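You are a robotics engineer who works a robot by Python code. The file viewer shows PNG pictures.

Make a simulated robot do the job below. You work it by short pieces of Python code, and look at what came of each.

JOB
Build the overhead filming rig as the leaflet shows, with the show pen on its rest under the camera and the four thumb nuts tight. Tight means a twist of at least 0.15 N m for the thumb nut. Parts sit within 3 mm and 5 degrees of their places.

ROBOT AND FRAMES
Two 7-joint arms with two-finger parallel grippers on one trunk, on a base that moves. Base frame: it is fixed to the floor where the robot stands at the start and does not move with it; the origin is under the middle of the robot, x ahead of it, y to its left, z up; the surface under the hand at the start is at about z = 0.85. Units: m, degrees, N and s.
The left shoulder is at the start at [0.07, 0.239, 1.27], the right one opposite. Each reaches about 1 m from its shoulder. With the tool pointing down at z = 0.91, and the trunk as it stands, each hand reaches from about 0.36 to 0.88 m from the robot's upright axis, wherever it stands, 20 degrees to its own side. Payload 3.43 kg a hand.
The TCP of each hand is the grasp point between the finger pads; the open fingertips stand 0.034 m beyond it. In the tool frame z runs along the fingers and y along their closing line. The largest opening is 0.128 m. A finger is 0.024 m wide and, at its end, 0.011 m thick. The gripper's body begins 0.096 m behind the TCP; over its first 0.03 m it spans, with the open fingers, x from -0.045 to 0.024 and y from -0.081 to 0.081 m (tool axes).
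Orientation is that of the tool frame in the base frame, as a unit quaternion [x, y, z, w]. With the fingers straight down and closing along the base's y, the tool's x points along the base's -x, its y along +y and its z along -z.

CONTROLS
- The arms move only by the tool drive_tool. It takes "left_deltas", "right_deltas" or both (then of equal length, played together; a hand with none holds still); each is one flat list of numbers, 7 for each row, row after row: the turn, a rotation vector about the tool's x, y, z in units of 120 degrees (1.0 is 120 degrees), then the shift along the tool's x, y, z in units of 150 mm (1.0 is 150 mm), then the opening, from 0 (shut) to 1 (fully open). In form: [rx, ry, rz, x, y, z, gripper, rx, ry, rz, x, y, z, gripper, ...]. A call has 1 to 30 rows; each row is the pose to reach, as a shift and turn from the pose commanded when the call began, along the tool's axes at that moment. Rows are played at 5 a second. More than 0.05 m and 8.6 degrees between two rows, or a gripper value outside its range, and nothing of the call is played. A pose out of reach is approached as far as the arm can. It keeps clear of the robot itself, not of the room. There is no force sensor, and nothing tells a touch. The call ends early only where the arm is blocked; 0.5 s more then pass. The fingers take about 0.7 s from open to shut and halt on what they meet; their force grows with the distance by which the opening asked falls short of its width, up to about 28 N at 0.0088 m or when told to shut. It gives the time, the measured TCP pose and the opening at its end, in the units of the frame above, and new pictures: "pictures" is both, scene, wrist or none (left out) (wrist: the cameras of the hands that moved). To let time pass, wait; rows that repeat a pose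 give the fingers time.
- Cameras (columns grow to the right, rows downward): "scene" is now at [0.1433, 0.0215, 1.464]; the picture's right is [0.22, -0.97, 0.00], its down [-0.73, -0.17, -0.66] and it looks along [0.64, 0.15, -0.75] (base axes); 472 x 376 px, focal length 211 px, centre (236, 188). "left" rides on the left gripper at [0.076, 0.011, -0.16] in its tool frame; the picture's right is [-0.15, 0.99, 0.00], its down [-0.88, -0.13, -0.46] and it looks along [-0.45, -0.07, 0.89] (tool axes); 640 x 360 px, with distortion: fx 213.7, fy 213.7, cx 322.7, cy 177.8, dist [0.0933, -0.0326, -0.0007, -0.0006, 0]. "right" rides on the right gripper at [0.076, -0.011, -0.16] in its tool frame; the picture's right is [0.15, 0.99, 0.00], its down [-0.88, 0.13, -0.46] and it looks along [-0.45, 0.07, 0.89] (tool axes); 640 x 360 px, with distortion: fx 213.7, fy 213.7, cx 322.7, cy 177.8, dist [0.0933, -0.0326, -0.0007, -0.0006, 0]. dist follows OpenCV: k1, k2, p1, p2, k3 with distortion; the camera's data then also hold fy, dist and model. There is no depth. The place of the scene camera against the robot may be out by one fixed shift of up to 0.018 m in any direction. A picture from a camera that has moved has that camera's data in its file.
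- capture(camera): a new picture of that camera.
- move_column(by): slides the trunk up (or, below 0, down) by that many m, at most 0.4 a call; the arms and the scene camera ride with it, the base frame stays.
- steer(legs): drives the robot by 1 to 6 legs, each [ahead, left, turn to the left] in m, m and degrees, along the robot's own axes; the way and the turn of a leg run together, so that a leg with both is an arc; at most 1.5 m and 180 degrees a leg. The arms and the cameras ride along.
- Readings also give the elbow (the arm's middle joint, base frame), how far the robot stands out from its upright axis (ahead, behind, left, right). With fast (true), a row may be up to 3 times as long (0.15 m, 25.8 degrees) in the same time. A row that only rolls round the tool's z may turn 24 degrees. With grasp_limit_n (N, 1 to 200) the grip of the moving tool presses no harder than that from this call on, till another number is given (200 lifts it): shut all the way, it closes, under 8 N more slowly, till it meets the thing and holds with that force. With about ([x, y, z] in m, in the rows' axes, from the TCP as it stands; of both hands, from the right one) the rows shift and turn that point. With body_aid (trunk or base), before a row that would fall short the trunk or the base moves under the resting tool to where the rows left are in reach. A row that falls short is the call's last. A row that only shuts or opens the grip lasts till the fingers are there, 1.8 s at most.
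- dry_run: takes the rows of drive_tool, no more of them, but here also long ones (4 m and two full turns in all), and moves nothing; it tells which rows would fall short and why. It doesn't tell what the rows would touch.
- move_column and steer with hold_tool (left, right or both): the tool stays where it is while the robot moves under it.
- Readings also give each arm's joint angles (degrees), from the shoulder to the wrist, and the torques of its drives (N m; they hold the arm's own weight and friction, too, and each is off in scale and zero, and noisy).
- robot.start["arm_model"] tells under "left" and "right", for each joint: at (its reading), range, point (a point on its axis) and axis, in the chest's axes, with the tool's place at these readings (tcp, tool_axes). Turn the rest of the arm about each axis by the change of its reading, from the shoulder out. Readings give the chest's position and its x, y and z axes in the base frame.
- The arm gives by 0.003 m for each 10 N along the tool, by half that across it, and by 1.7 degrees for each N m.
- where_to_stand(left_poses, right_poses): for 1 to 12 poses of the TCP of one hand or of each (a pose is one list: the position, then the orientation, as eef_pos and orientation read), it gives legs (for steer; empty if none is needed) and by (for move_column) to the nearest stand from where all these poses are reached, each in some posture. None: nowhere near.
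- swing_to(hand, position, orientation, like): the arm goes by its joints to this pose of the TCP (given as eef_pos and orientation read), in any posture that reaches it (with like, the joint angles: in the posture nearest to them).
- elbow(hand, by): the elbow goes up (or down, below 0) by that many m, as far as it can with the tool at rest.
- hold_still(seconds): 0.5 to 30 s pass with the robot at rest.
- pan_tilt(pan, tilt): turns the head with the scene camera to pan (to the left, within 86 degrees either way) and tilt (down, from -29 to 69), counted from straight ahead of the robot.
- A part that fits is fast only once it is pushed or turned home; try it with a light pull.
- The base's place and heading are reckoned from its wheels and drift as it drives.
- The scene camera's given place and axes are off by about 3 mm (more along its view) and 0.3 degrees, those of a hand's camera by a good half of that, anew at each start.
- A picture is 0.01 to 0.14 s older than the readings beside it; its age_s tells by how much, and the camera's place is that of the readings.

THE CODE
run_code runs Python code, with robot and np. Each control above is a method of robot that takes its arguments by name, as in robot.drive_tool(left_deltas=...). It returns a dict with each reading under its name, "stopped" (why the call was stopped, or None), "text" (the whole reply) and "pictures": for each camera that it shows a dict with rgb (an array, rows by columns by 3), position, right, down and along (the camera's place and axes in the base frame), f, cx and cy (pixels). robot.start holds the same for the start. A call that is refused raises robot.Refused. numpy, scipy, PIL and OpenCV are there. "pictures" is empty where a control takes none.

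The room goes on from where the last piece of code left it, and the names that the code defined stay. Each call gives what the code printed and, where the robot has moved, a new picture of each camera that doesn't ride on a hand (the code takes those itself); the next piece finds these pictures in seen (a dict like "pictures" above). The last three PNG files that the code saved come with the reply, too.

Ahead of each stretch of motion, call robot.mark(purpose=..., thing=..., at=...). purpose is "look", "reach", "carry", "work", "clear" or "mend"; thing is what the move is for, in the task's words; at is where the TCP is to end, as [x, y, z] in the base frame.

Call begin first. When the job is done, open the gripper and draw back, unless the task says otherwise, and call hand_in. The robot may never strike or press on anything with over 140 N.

Request:
begin()

```text
The code runs in /workdir/runs/start0.
t: 0.0
left_eef_pos: [0.544, 0.3573, 1.1162]
left_orientation: [0.001, 1.0, 0.0, 0.0]
left_grip_width: 0.1279
left_joint angles: [86.2, 59.2, -71.2, 111.2, -86.2, 105.1, -127.8]
left_joint torques: [21.03, 1.63, 11.92, -1.48, -0.29, 0.24, 0.0]
left_elbow: [0.3155, 0.5929, 1.2672]
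right_eef_pos: [0.4319, -0.0954, 1.1936]
right_orientation: [0.0, 1.0, -0.001, 0.001]
right_grip_width: 0.1281
right_joint angles: [135.9, 27.0, -116.3, 125.6, 123.4, -67.2, 82.2]
right_joint torques: [20.06, -2.11, 8.86, -6.14, -0.09, 0.18, 0.18]
right_elbow: [0.3552, -0.4098, 1.5435]
trunk travel left (down, up): [-0.75, 0.19]
robot x, y, heading: [0.0009, 0.0035, -0.0]
stands out: [0.6, 0.299, 0.674, 0.485]
chest position: [0.0045, 0.0013, 1.2694]
chest axes: [[1.0, 0.0, -0.0036], [0.0, 1.0, -0.001], [0.0036, 0.001, 1.0]]
head pan, tilt: [12.9, 48.5]
at 0 s; pictures: scene
```

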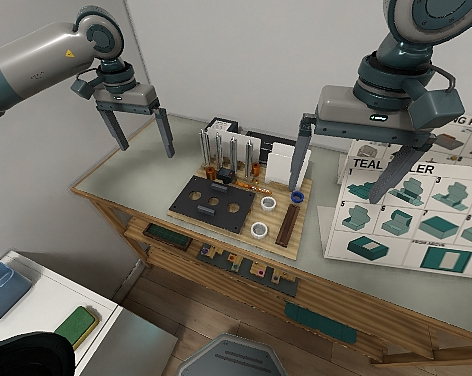

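```python
from PIL import Image
import cv2, json
def save(p,name,scale=1):
    im=Image.fromarray(p['rgb'])
    if scale!=1: im=im.resize((int(im.width*scale),int(im.height*scale)),Image.LANCZOS)
    im.save(name)
print(robot.start.keys())
print(robot.start['arm_model'])
P={}
for c in ['scene','left','right']:
    r=robot.capture(camera=c)
    p=r['pictures'][c]; P[c]=p
    print(c,{k:v for k,v in p.items() if k!='rgb'})
    save(p,c+'.png',3 if c=='scene' else 2)
```

```text
dict_keys(['stopped', 'text', 't', 'left_eef_pos', 'left_orientation', 'left_grip_width', 'left_joint angles', 'left_joint torques', 'left_elbow', 'right_eef_pos', 'right_orientation', 'right_grip_width', 'right_joint angles', 'right_joint torques', 'right_elbow', 'trunk travel left (down, up)', 'robot x, y, heading', 'stands out', 'chest position', 'chest axes', 'head pan, tilt', 'pictures', 'arm_model'])
{'left': {'at': [86.25, 59.25, -71.21, 111.22, -86.22, 105.11, -127.81], 'range': [[-66.0, 170.0], [-23.0, 147.0], [-147.0, 147.0], [2.0, 144.0], [-164.0, 164.0], [-115.0, 115.0], [-172.0, 172.0]], 'point': [[0.0654, 0.162, 0.0008], [0.0654, 0.2382, 0.0008], [0.131, 0.3486, -0.0031], [0.3112, 0.5905, -0.0035], [0.4002, 0.5288, 0.0271], [0.5354, 0.3543, 0.0875], [0.5357, 0.3543, 0.0325]], 'axis': [[0.0, -1.0, -0.001], [0.0618, -0.001, 0.9981], [-0.5103, -0.8594, 0.0307], [0.2178, -0.1637, -0.9622], [-0.5908, 0.7626, -0.2635], [0.7895, 0.6137, 0.0058], [-0.0064, -0.0012, 1.0]], 'slides': [False, False, False, False, False, False, False], 'tcp': [0.5369, 0.3546, -0.1485], 'tool_axes': [[-1.0, -0.0008, -0.0064], [-0.0008, 1.0, 0.0012], [0.0064, 0.0012, -1.0]]}, 'right': {'at': [135.89, 26.98, -116.3, 125.58, 123.38, -67.23, 82.19], 'range': [[-66.0, 170.0], [-23.0, 147.0], [-147.0, 147.0], [2.0, 144.0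], [-164.0, 164.0], [-115.0, 115.0], [-172.0, 172.0]], 'point': [[0.0654, -0.1646, 0.0004], [0.0654, -0.2407, 0.0004], [0.1448, -0.2991, 0.0828], [0.3498, -0.4093, 0.2748], [0.3915, -0.3077, 0.2502], [0.4212, -0.0985, 0.1623], [0.4216, -0.0983, 0.1073]], 'axis': [[0.0, -1.0, -0.001], [0.7205, 0.0007, -0.6935], [0.618, -0.4543, 0.6416], [-0.5065, 0.394, 0.7669], [0.1295, 0.9141, -0.3841], [0.9905, -0.1372, 0.0074], [0.0077, 0.0021, -1.0]], 'slides': [False, False, False, False, False, False, False], 'tcp': [0.423, -0.098, -0.0737], 'tool_axes': [[-1.0, 0.0014, -0.0077], [0.0014, 1.0, 0.0021], [0.0077, 0.0021, -1.0]]}}
scene {'position': array([0.1433, 0.0215, 1.464 ]), 'right': array([ 2.227e-01, -9.749e-01,  2.000e-04]), 'down': array([-0.7325, -0.1674, -0.6599]), 'along': array([ 0.6433,  0.1468, -0.7514]), 'f': 210.6, 'cx': 236.0, 'cy': 188.0, 'age_s': 0.105}
left {'position': array([0.4689, 0.3676, 1.2747]), 'right': array([ 1.457e-01,  9.893e-01, -4.000e-04]), 'down': array([ 0.8813, -0.1295,  0.4545]), 'along': array([ 0.4496, -0.0666, -0.8907]), 'f': 213.7, 'cx': 322.7, 'cy': 177.8, 'fy': 213.7, 'dist': array([ 0.0933, -0.0326, -0.0007, -0.0006,  0.    ]), 'model': 'radial', 'age_s': 0.089}
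right {'position': array([ 0.3562, -0.1065,  1.3534]), 'right': array([-0.1439,  0.9896, -0.0018]), 'down': array([0.8801, 0.1289, 0.4571]), 'along': array([ 0.4525,  0.0641, -0.8895]), 'f': 213.7, 'cx': 322.7, 'cy': 177.8, 'fy': 213.7, 'dist': array([ 0.0933, -0.0326, -0.0007, -0.0006,  0.    ]), 'model': 'radial', 'age_s': 0.104}
at 0 s; pictures: scene.png, left.png, right.png
```

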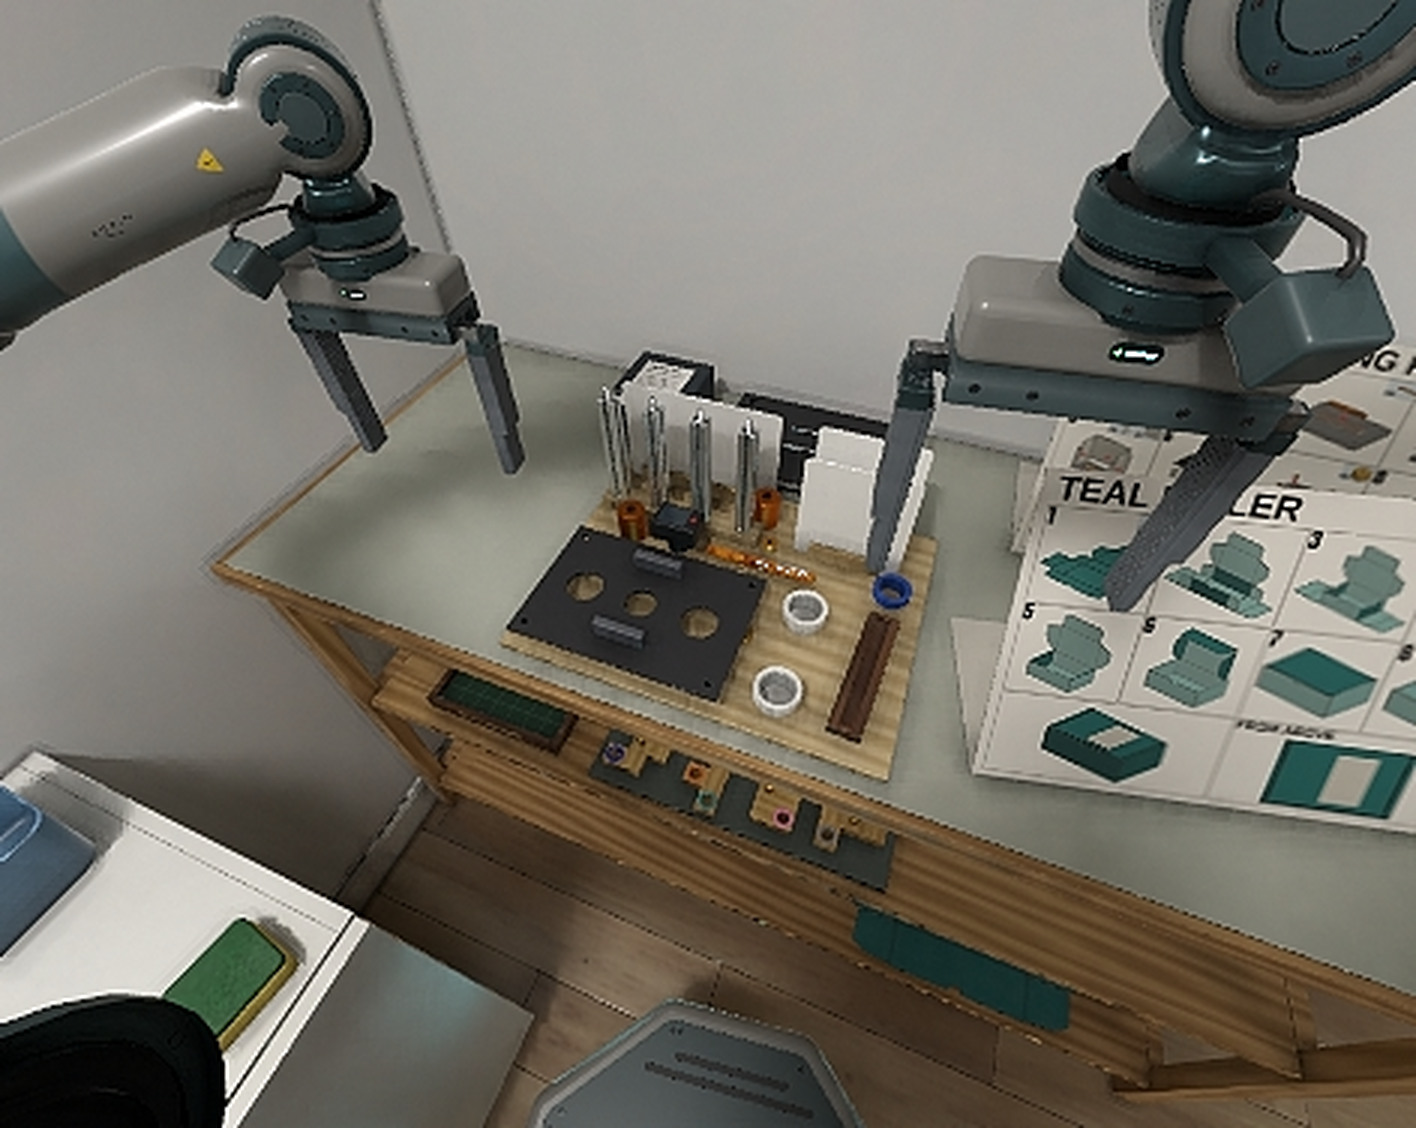

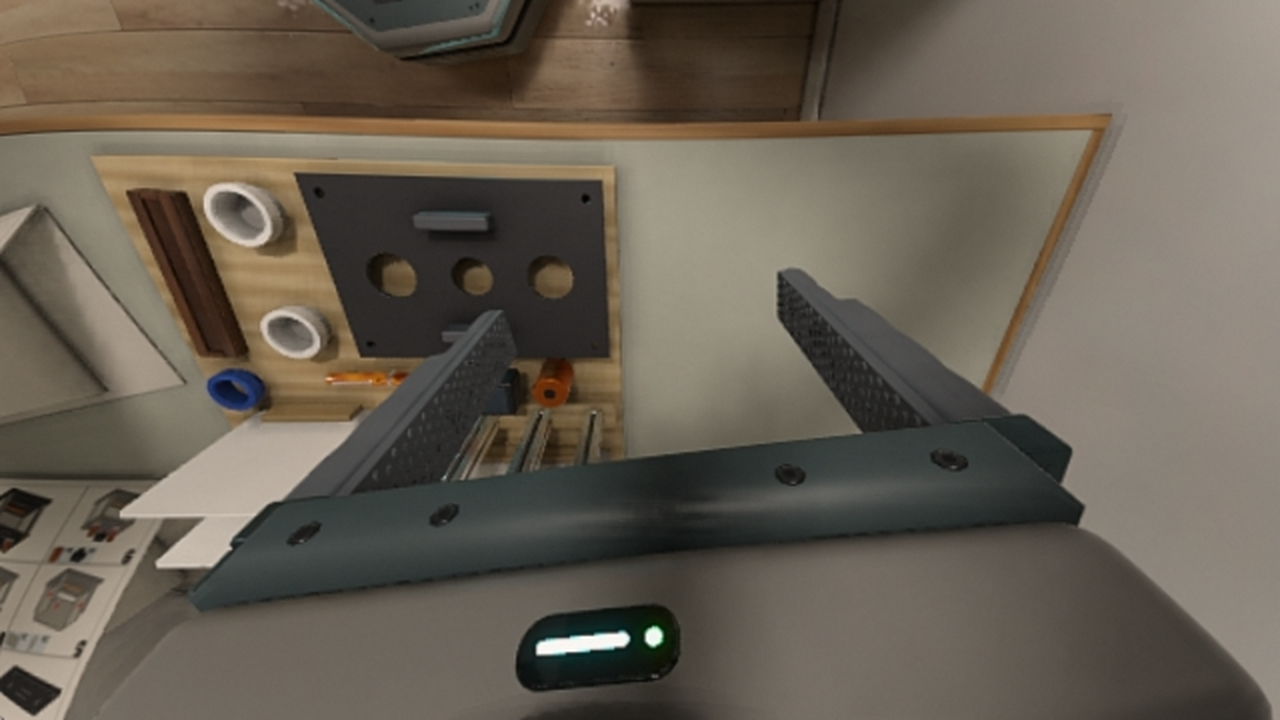

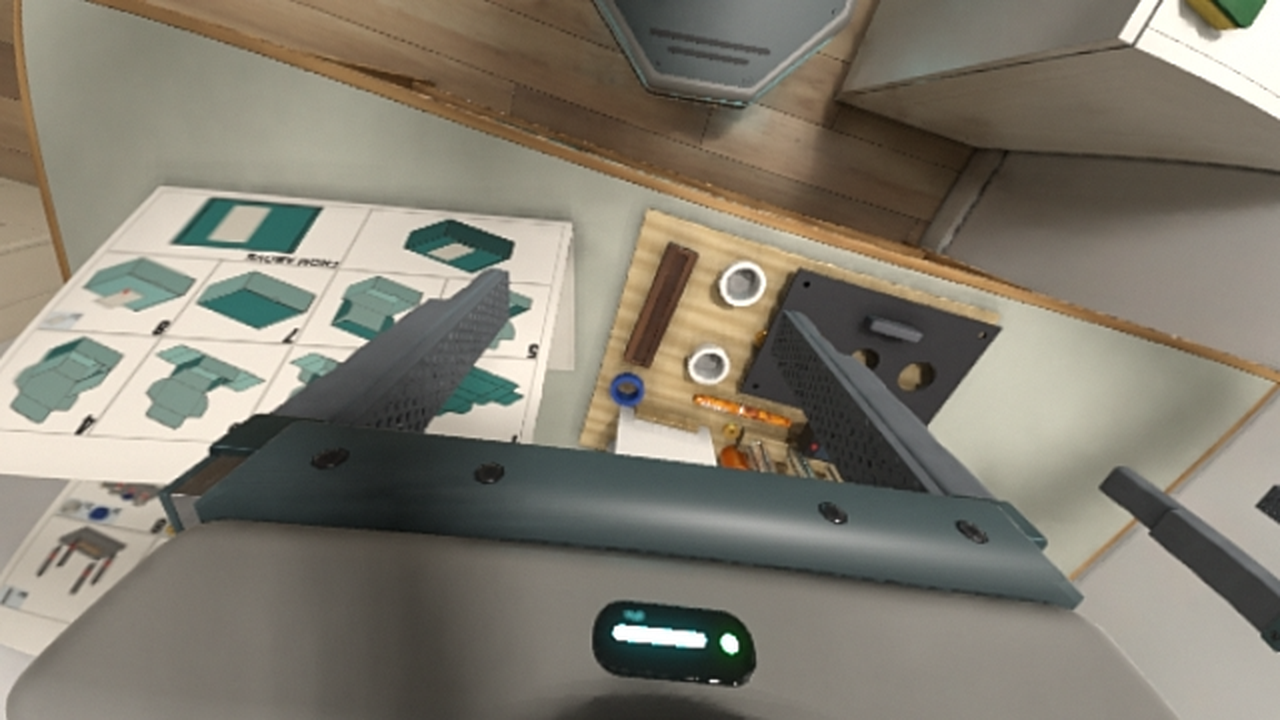

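```python
from scipy.spatial.transform import Rotation as R
import pickle,os
def ray(p,u,v):
    if 'dist' in p:
        K=np.array([[p['f'],0,p['cx']],[0,p['fy'],p['cy']],[0,0,1.]])
        xy=cv2.undistortPointsIter(np.array([[[u,v]]],float),K,np.array(p['dist']),None,None,(3,100,1e-9))[0,0]
    else: xy=[(u-p['cx'])/p['f'],(v-p['cy'])/p['f']]
    d=p['along']+xy[0]*p['right']+xy[1]*p['down']
    return d/np.linalg.norm(d)
def onz(p,u,v,z):
    d=ray(p,u,v); return p['position']+d*(z-p['position'][2])/d[2]
def proj(p,X):
    X=np.asarray(X,float); d=X-p['position']
    z=d@p['along']; x=d@p['right']/z; y=d@p['down']/z
    if 'dist' in p:
        k1,k2,p1,p2,k3=p['dist']; r2=x*x+y*y; s=1+k1*r2+k2*r2**2+k3*r2**3
        x,y=x*s+2*p1*x*y+p2*(r2+2*x*x), y*s+p1*(r2+2*y*y)+2*p2*x*y
    return np.stack([p['cx']+p['f']*x,p['cy']+p['f']*y],-1)
def tri(obs):
    A=np.zeros((3,3));b=np.zeros(3)
    for p,u,v in obs:
        d=ray(p,u,v);M=np.eye(3)-np.outer(d,d);A+=M;b+=M@p['position']
    X=np.linalg.solve(A,b)
    return X,[np.round(proj(p,X)-[u,v],1) for p,u,v in obs]
S,L,Rr=P['scene'],P['left'],P['right']
np.set_printoptions(precision=4,suppress=True,linewidth=150)
print('tray FR',tri([(S,888/3,779/3),(L,91/2,156/2),(Rr,649/2,209/2)]))
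print('tray FL',tri([(S,502/3,641/3),(L,614/2,166/2),(Rr,1000/2,316/2)]))
print('plate FR',tri([(S,720/3,699/3),(L,296/2,173/2),(Rr,799/2,269/2)]))
print('plate FL',tri([(S,506/3,628/3),(L,602/2,181/2),(Rr,1001/2,328/2)]))
print('blue',tri([(S,892/3,588/3),(L,233/2,389/2),(Rr,626/2,389/2)]))
print('leaf FL',tri([(S,975/3,772/3),(Rr,573/2,222/2)]))
print('leaf FR',onz(Rr,161/2,186/2,0.86))
print('table corner',tri([(S,213/3,568/3),(L,1111/2,115/2)]))
print('table back',onz(S,480/3,340/3,0.85),onz(S,1030/3,460/3,0.85))
print('mailer 1',tri([(S,1052/3,515/3),(Rr,518/2,437/2)]))
print('rig leaflet 5',tri([(S,1100/3,452/3),(L,65/2,598/2)]))
```

```text
tray FR (array([ 0.4269, -0.0938,  0.8605]), [array([-0.3, -0.3]), array([0.1, 0.4]), array([-0.3, -0.7])])
tray FL (array([0.4912, 0.3381, 0.8634]), [array([1.2, 0.2]), array([0.9, 0.8]), array([ 1.9, -0.7])])
plate FR (array([0.4633, 0.0813, 0.8817]), [array([0.1, 0.2]), array([0.3, 1.2]), array([ 0.6, -0.6])])
plate FL (array([0.4987, 0.329 , 0.8834]), [array([ 1.9, -0.2]), array([ 1.6, -0. ]), array([ 2.3, -0.9])])
blue (array([ 0.6494, -0.0877,  0.8798]), [array([0.3, 1.3]), array([-0.6,  2. ]), array([1. , 0.2])])
leaf FL (array([ 0.4527, -0.1757,  0.8624]), [array([-0.7, -0.5]), array([-0.8, -0.7])])
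leaf FR [ 0.4863 -0.5889  0.86  ]
table corner (array([0.517 , 0.7477, 0.856 ]), [array([1.3, 0.2]), array([ 3.5, -1.5])])
table back [1.1193 0.6835 0.85  ] [ 0.9815 -0.2866  0.85  ]
mailer 1 (array([ 0.5586, -0.1675,  1.1089]), [array([0.4, 0.4]), array([0.6, 0.7])])
rig leaflet 5 (array([ 0.8244, -0.3003,  0.9767]), [array([-1.2,  3. ]), array([-2.8,  5.6])])
at 0 s; pictures: none, as the robot has not moved
```

```python
from scipy.spatial.transform import Slerp
import time
def onplane(p,u,v,p0,n):
    d=ray(p,u,v); return p['position']+d*((np.array(p0)-p['position'])@n)/(d@n)
a=np.array([0.4527,-0.1757,0.8624]);b=np.array([0.5586,-0.1675,1.1089]);c=np.array([0.4863,-0.5889,0.86])
n=np.cross(b-a,c-a);n/=np.linalg.norm(n)
print(onplane(S,1045/3,468/3,a,n),onplane(Rr,0,472/2,a,n),onplane(Rr,80,478/2,a,n))
LAST=dict(robot.start)
CMD={h:[np.array(LAST[h+'_eef_pos']),R.from_quat(LAST[h+'_orientation']),1.0] for h in('left','right')}
R0=R.from_quat([0,1,0,0])
def ori(yaw=0,pitch=0,roll=0):
    # yaw about base z; pitch>0 : fingers point forward (along yaw dir); roll about tool z
    return R.from_euler('z',yaw,degrees=True)*R.from_euler('y',-pitch,degrees=True)*R0*R.from_euler('z',roll,degrees=True)
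def meas(h): return np.array(LAST[h+'_eef_pos']),R.from_quat(LAST[h+'_orientation'])
def sync(h):
    p,r=meas(h); CMD[h][0]=p; CMD[h][1]=r
def plan(h,wps,v=0.045,w=8.0,blend=0.04,ease=True,start=None,nmin=1):
    # wps: list of (pos,rot,grip); None keeps
    p0,r0,g0=start or CMD[h]; Ps=[np.array(p0)];Rs=[r0];Gs=[g0]
    for wp in wps:
        wp=list(wp)+[None]*(3-len(wp))
        Ps.append(Ps[-1] if wp[0] is None else np.array(wp[0],float));Rs.append(Rs[-1] if wp[1] is None else wp[1]);Gs.append(Gs[-1] if wp[2] is None else wp[2])
    seg=[max(np.linalg.norm(Ps[i+1]-Ps[i])/v,np.degrees((Rs[i].inv()*Rs[i+1]).magnitude())/w,1e-3) for i in range(len(Ps)-1)]
    T=np.r_[0,np.cumsum(seg)]; sl=Slerp(T,R.concatenate(Rs)); Ps=np.array(Ps)
    def lin(t): return np.array([np.interp(t,T,Ps[:,k]) for k in range(3)])
    def pos(t):
        for i in range(1,len(T)-1):
            l0=np.linalg.norm(Ps[i]-Ps[i-1]);l1=np.linalg.norm(Ps[i+1]-Ps[i])
            if blend<=0 or l0<1e-6 or l1<1e-6: continue
            d0=min(blend/l0,0.45)*seg[i-1];d1=min(blend/l1,0.45)*seg[i]
            if T[i]-d0<t<T[i]+d1:
                s=(t-(T[i]-d0))/(d0+d1)
                return (1-s)**2*lin(T[i]-d0)+2*s*(1-s)*Ps[i]+s*s*lin(T[i]+d1)
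        return lin(t)
    N=max(int(np.ceil(T[-1]))+(2 if ease and T[-1]>1.0 else 0),nmin)
    while True:
        wts=np.ones(N)
        if ease and N>=3: wts[0]=0.5;wts[-1]=0.35
        if ease and N>=5: wts[-2]=0.7
        ts=np.minimum(np.cumsum(wts)/wts.sum()*T[-1],T[-1])
        out=[(pos(t),sl(t),float(np.interp(t,T,Gs))) for t in ts]
        pr=[(p0,r0)]+[(o[0],o[1]) for o in out]
        if all(np.linalg.norm(pr[i+1][0]-pr[i][0])<0.049 and np.degrees((pr[i][1].inv()*pr[i+1][1]).magnitude())<max(8.5,w+0.5) for i in range(N)): return out
        N+=1
def rows(h,poses):
    p0,r0,_=CMD[h]; out=[]
    for p,r,g in poses:
        out+=list(np.degrees((r0.inv()*r).as_rotvec())/120)+list(r0.inv().apply(p-p0)/0.15)+[float(np.clip(g,0,1))]
    return [float(x) for x in out]
def show(h):
    p,r=meas(h); e=r.as_matrix()
    print(h,'t=%.1f'%LAST['t'],'pos',p,'err mm',np.round((p-CMD[h][0])*1000,1),'rot err',np.round(np.degrees((r*CMD[h][1].inv()).as_rotvec()),2),'w',LAST[h+'_grip_width'],'J',LAST[h+'_joint angles'],'tq',LAST[h+'_joint torques'])
def upd(r):
    LAST.update({k:v for k,v in r.items() if k!='pictures'})
def play(left=None,right=None,quiet=False,**kw):
    seqs={h:s for h,s in(('left',left),('right',right)) if s}
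    N=max(len(s) for s in seqs.values())
    seqs={h:list(s)+[s[-1]]*(N-len(s)) for h,s in seqs.items()}
    i=0
    while i<N:
        n=min(30,N-i)
        while any(np.degrees((CMD[h][1].inv()*q[1]).magnitude())>175 for h,s in seqs.items() for q in s[i:i+n]): n-=1
        r=robot.drive_tool(**{h+'_deltas':rows(h,s[i:i+n]) for h,s in seqs.items()},**kw); upd(r)
        for h,s in seqs.items(): CMD[h]=list(s[i+n-1])
        i+=n
        if r['stopped']:
            print('STOPPED',r['stopped']); print(r['text'])
            for h in seqs: show(h); sync(h)
            raise RuntimeError('stopped')
    if not quiet:
        for h in seqs: show(h)
    return r
def go(h,wps,v=0.045,w=8.0,blend=0.04,ease=True,nmin=1,**kw):
    return play(**{h:plan(h,wps,v,w,blend,ease,nmin=nmin)},**kw)
def dry(h,wps):
    ps=plan(h,wps,v=0.049,w=8.4,ease=False)
    if len(ps)>30: ps=[ps[int(i)] for i in np.linspace(0,len(ps)-1,30)]
    r=robot.dry_run(**{h+'_deltas':rows(h,ps)}); print(r['text'])
PICS={}
def cap(c,name=None,scale=2,rot=False):
    r=robot.capture(camera=c); p=r['pictures'][c]; upd(r)
    name=name or c; PICS[name]=p
    if scale: save(p,name+'.png',scale)
    return p
def crop(p,box,name,scale=6,rot=False,grid=0,pts=None,gain=None):
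    x0,y0,x1,y1=[int(b) for b in box]; x0=max(x0,0);y0=max(y0,0)
    a=p['rgb'][y0:y1,x0:x1]
    if gain: a=(255*(a/255.)**gain).astype(np.uint8)
    im=cv2.resize(a,None,fx=scale,fy=scale,interpolation=cv2.INTER_CUBIC)
    if pts is not None:
        for u,v in np.atleast_2d(pts): cv2.circle(im,(int((u-x0+.5)*scale),int((v-y0+.5)*scale)),2,(255,0,0),-1)
    if grid:
        for x in range((x0//grid+1)*grid,x1,grid):
            X=int((x-x0+.5)*scale); cv2.line(im,(X,0),(X,8),(255,255,0),1); cv2.putText(im,str(x),(X-12,20),0,0.4,(255,255,0),1)
        for y in range((y0//grid+1)*grid,y1,grid):
            Y=int((y-y0+.5)*scale); cv2.line(im,(0,Y),(8,Y),(255,255,0),1); cv2.putText(im,str(y),(10,Y+4),0,0.4,(255,255,0),1)
    if rot: im=im[::-1,::-1]
    Image.fromarray(np.ascontiguousarray(im)).save(name+'.png')
dry('right',[([0.47,-0.15,1.29],ori(0,8)),([0.68,-0.40,1.29],ori(-5,28)),([0.76,-0.45,1.20],ori(-8,30))])
crop(S,(180,100,330,270),'a',7)
```

```text
[ 0.5723 -0.1493  1.1442] [ 0.5987 -0.4674  1.1436] [ 0.5898 -0.3711  1.1415]
every row is in reach
at 0 s; pictures: scene, a.png
```

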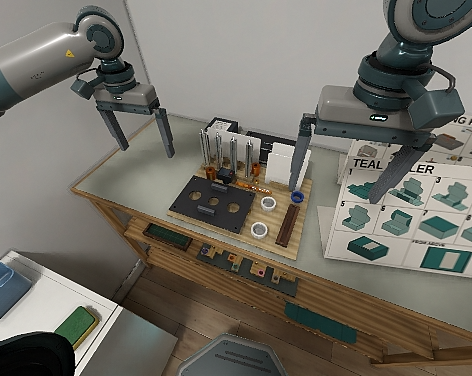

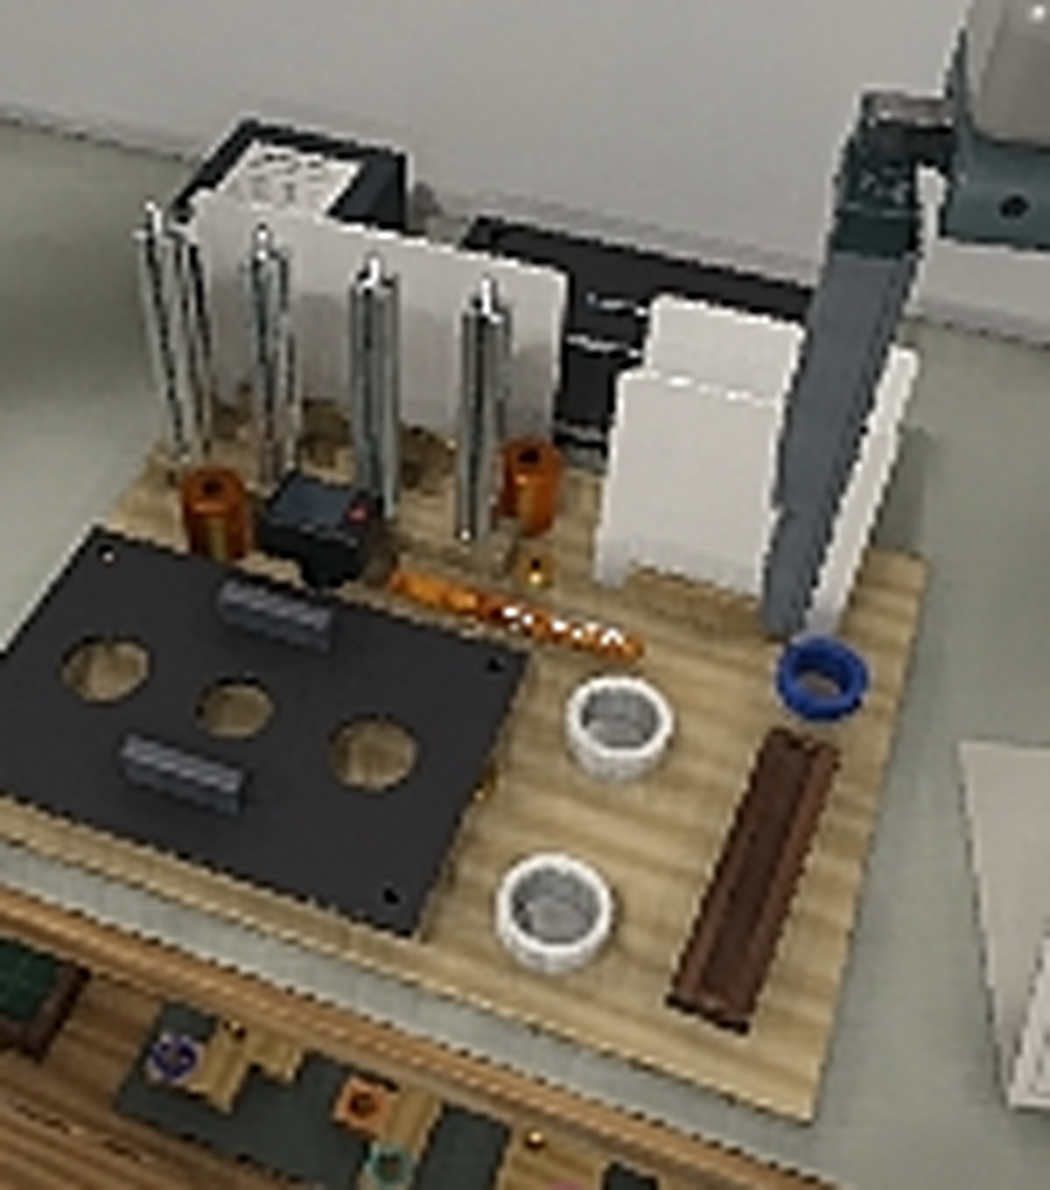

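```python
robot.mark(purpose='look',thing='leaflet',at=[0.75,-0.45,1.20])
go('right',[([0.50,-0.17,1.25],ori(0,8)),([0.68,-0.39,1.25],ori(-5,26)),([0.75,-0.45,1.20],ori(-8,30))])
p=cap('right','leaf1',0)
crop(p,(0,0,640,360),'a',2,rot=True)
```

```text
right t=4.3 pos [ 0.747  -0.4516  1.1982] err mm [-3.  -1.6 -1.8] rot err [ 0.03  0.03 -0.06] w 0.1281 J [123.8, 52.8, -122.3, 86.7, 90.6, -63.2, 41.1] tq [23.95, -8.44, 12.02, -4.69, -0.35, 0.5, 0.11]
at 4 s; pictures: scene, a.png
```

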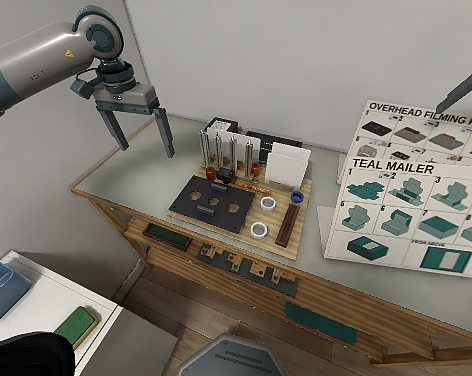

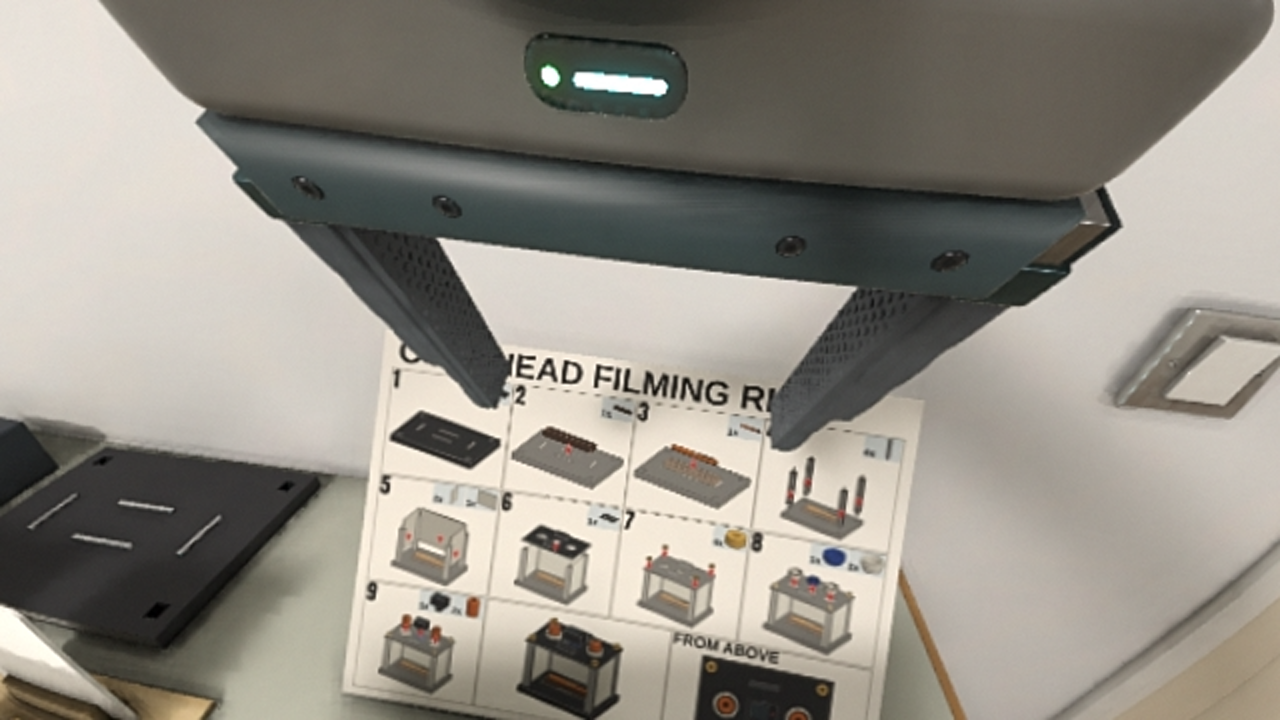

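```python
p=cap('right','leaf1',0); s=cap('scene','s1',0)
crop(p,(170,0,480,200),'a',5,rot=True)
crop(s,(190,110,330,250),'b',8,grid=10)
def ur(u,v): return (639.5-u/2,359.5-v/2)
print(tri([(p,*ur(395,380)),(s,366,119)]))
print(tri([(p,*ur(385,487)),(s,357,140)]))
print(tri([(p,*ur(520,395)),(s,398,123)]))
for q in [(105,446),(318,476),(163,640)]: print(onz(p,*ur(*q),0.865))
```

```text
(array([ 0.8908, -0.2703,  1.078 ]), [array([-0.6, -3.4]), array([ 0.2, -1.7])])
(array([ 0.8516, -0.2638,  1.0078]), [array([0.3, 1.2]), array([0.1, 0.5])])
(array([ 0.8832, -0.3699,  1.0774]), [array([-0.4, -1.8]), array([ 0. , -0.9])])
[1.0239 0.1698 0.865 ]
[ 0.9847 -0.0963  0.865 ]
[ 0.8035 -0.0763  0.865 ]
at 4 s; pictures: a.png, b.png
```

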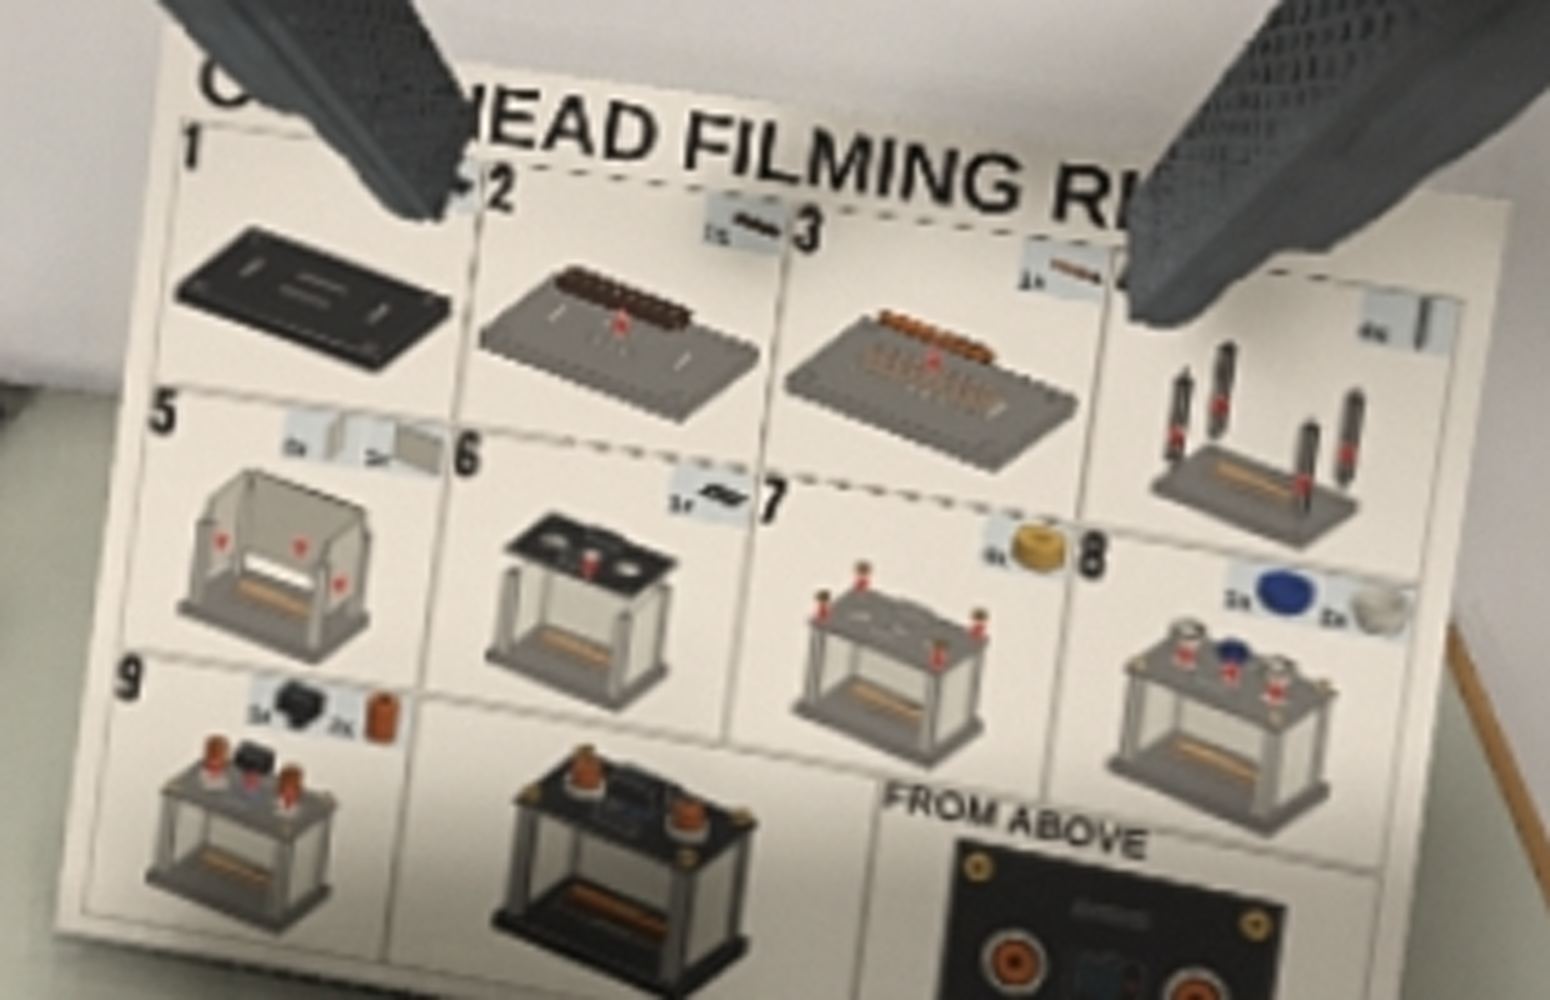

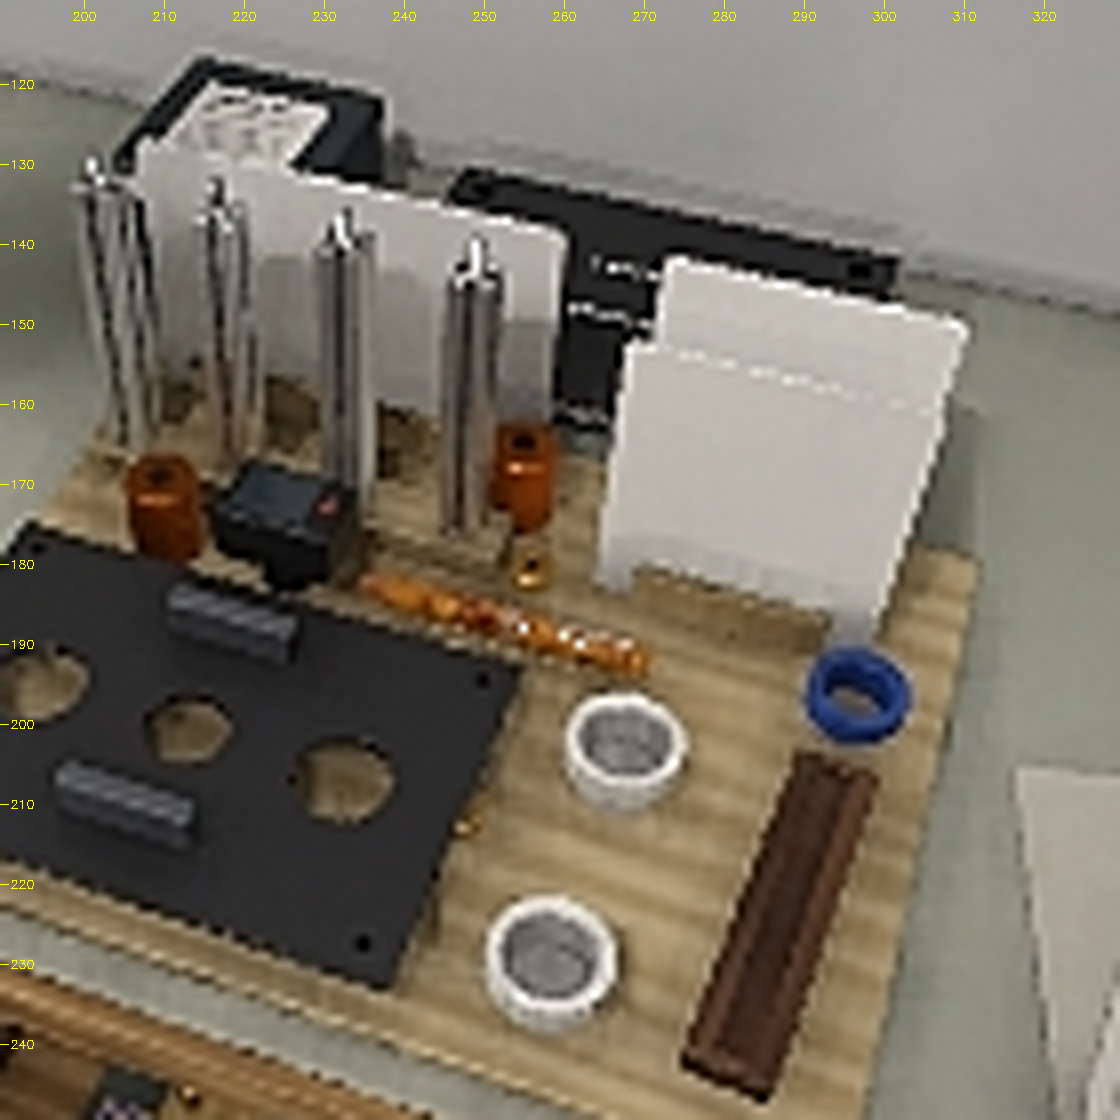

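```python
robot.mark(purpose='look',thing='leaflet',at=[0.77,-0.48,1.05])
go('right',[([0.77,-0.48,1.05],ori(-8,12))])
p=cap('right','leaf2',0)
crop(p,(0,0,640,360),'a',2,rot=True)
crop(p,(130,0,500,220),'b',4,rot=True)
```

```text
right t=6.0 pos [ 0.7671 -0.4808  1.049 ] err mm [-2.9 -0.8 -1. ] rot err [ 0.29  0.01 -0.27] w 0.1281 J [106.0, 45.1, -121.1, 63.8, 104.5, -66.6, 23.3] tq [27.64, -4.58, 10.35, -4.67, -0.25, 0.48, 0.21]
at 6 s; pictures: scene, a.png, b.png
```

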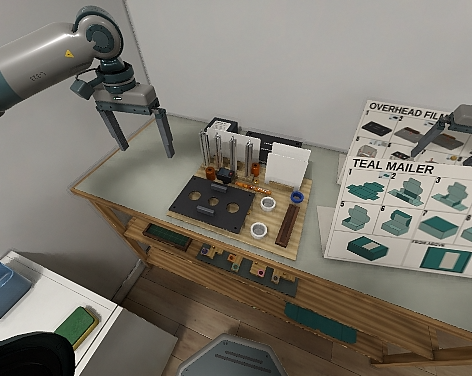

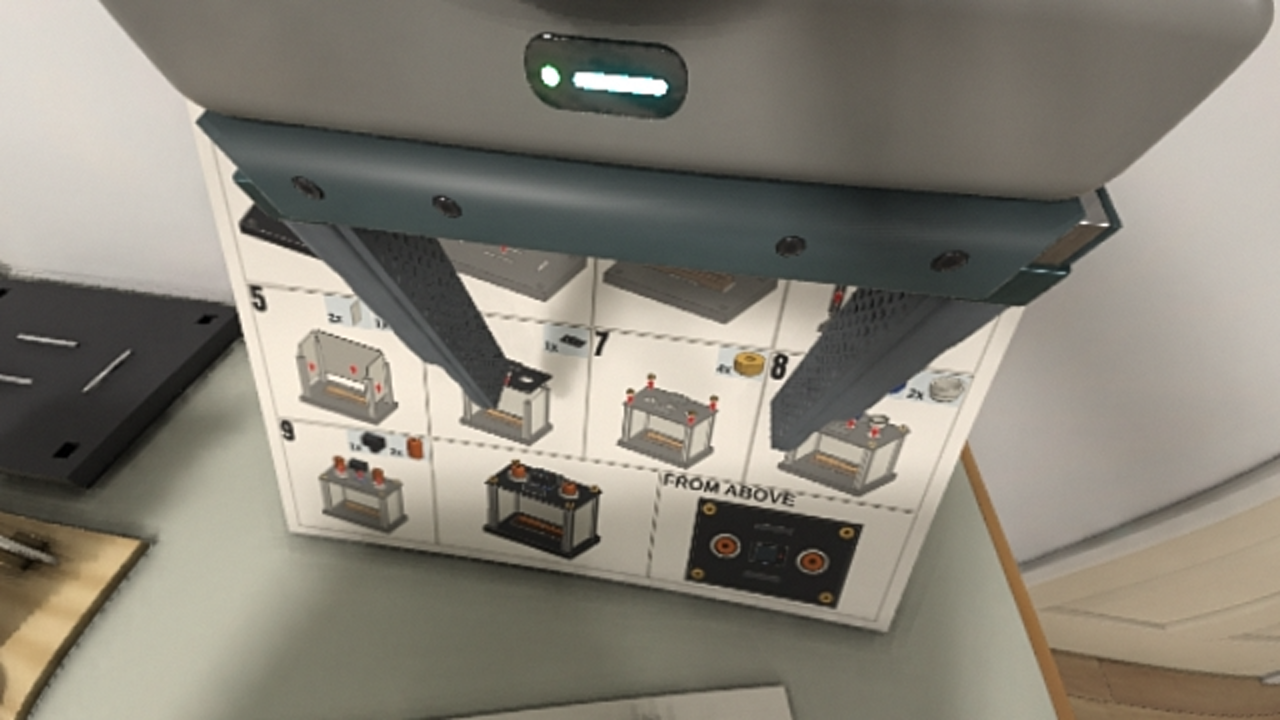

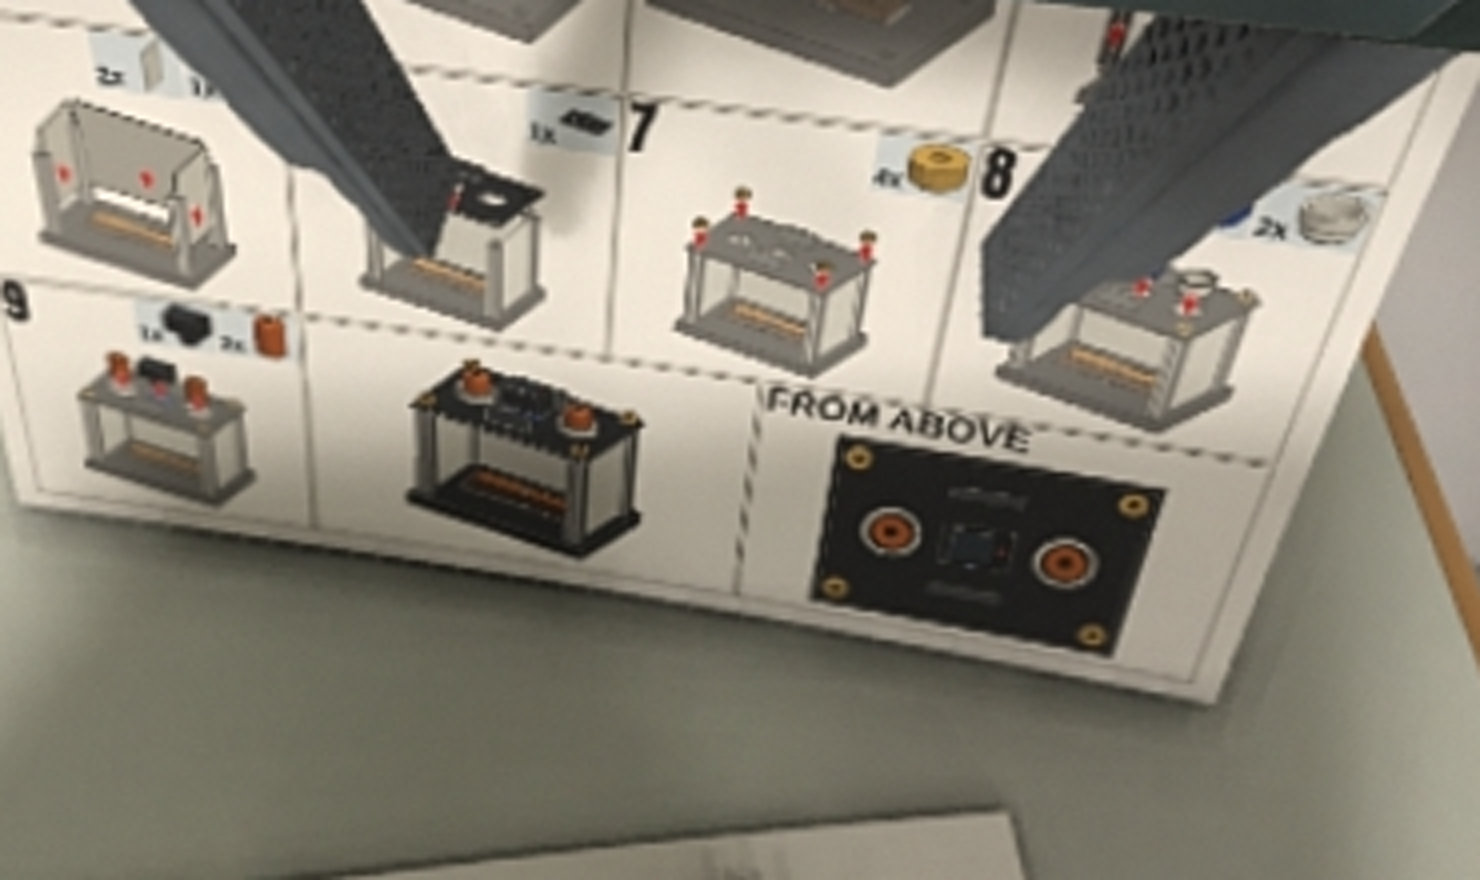

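```python
def capn(c,name,n=6):
    ps=[robot.capture(camera=c) for _ in range(n)]; upd(ps[-1])
    p=dict(ps[-1]['pictures'][c]); p['rgb']=np.mean([q['pictures'][c]['rgb'].astype(float) for q in ps],0).round().astype(np.uint8)
    PICS[name]=p; return p
p=capn('right','leaf2',10)
crop(p,(195,45,405,135),'a',8,rot=True,gain=0.7)
crop(p,(400,85,520,220),'b',9,rot=True)
crop(PICS['leaf1'],(180,85,450,165),'c',6,rot=True)
print(LAST['t'])
```

```text
6.0
at 6 s; pictures: a.png, b.png, c.png
```

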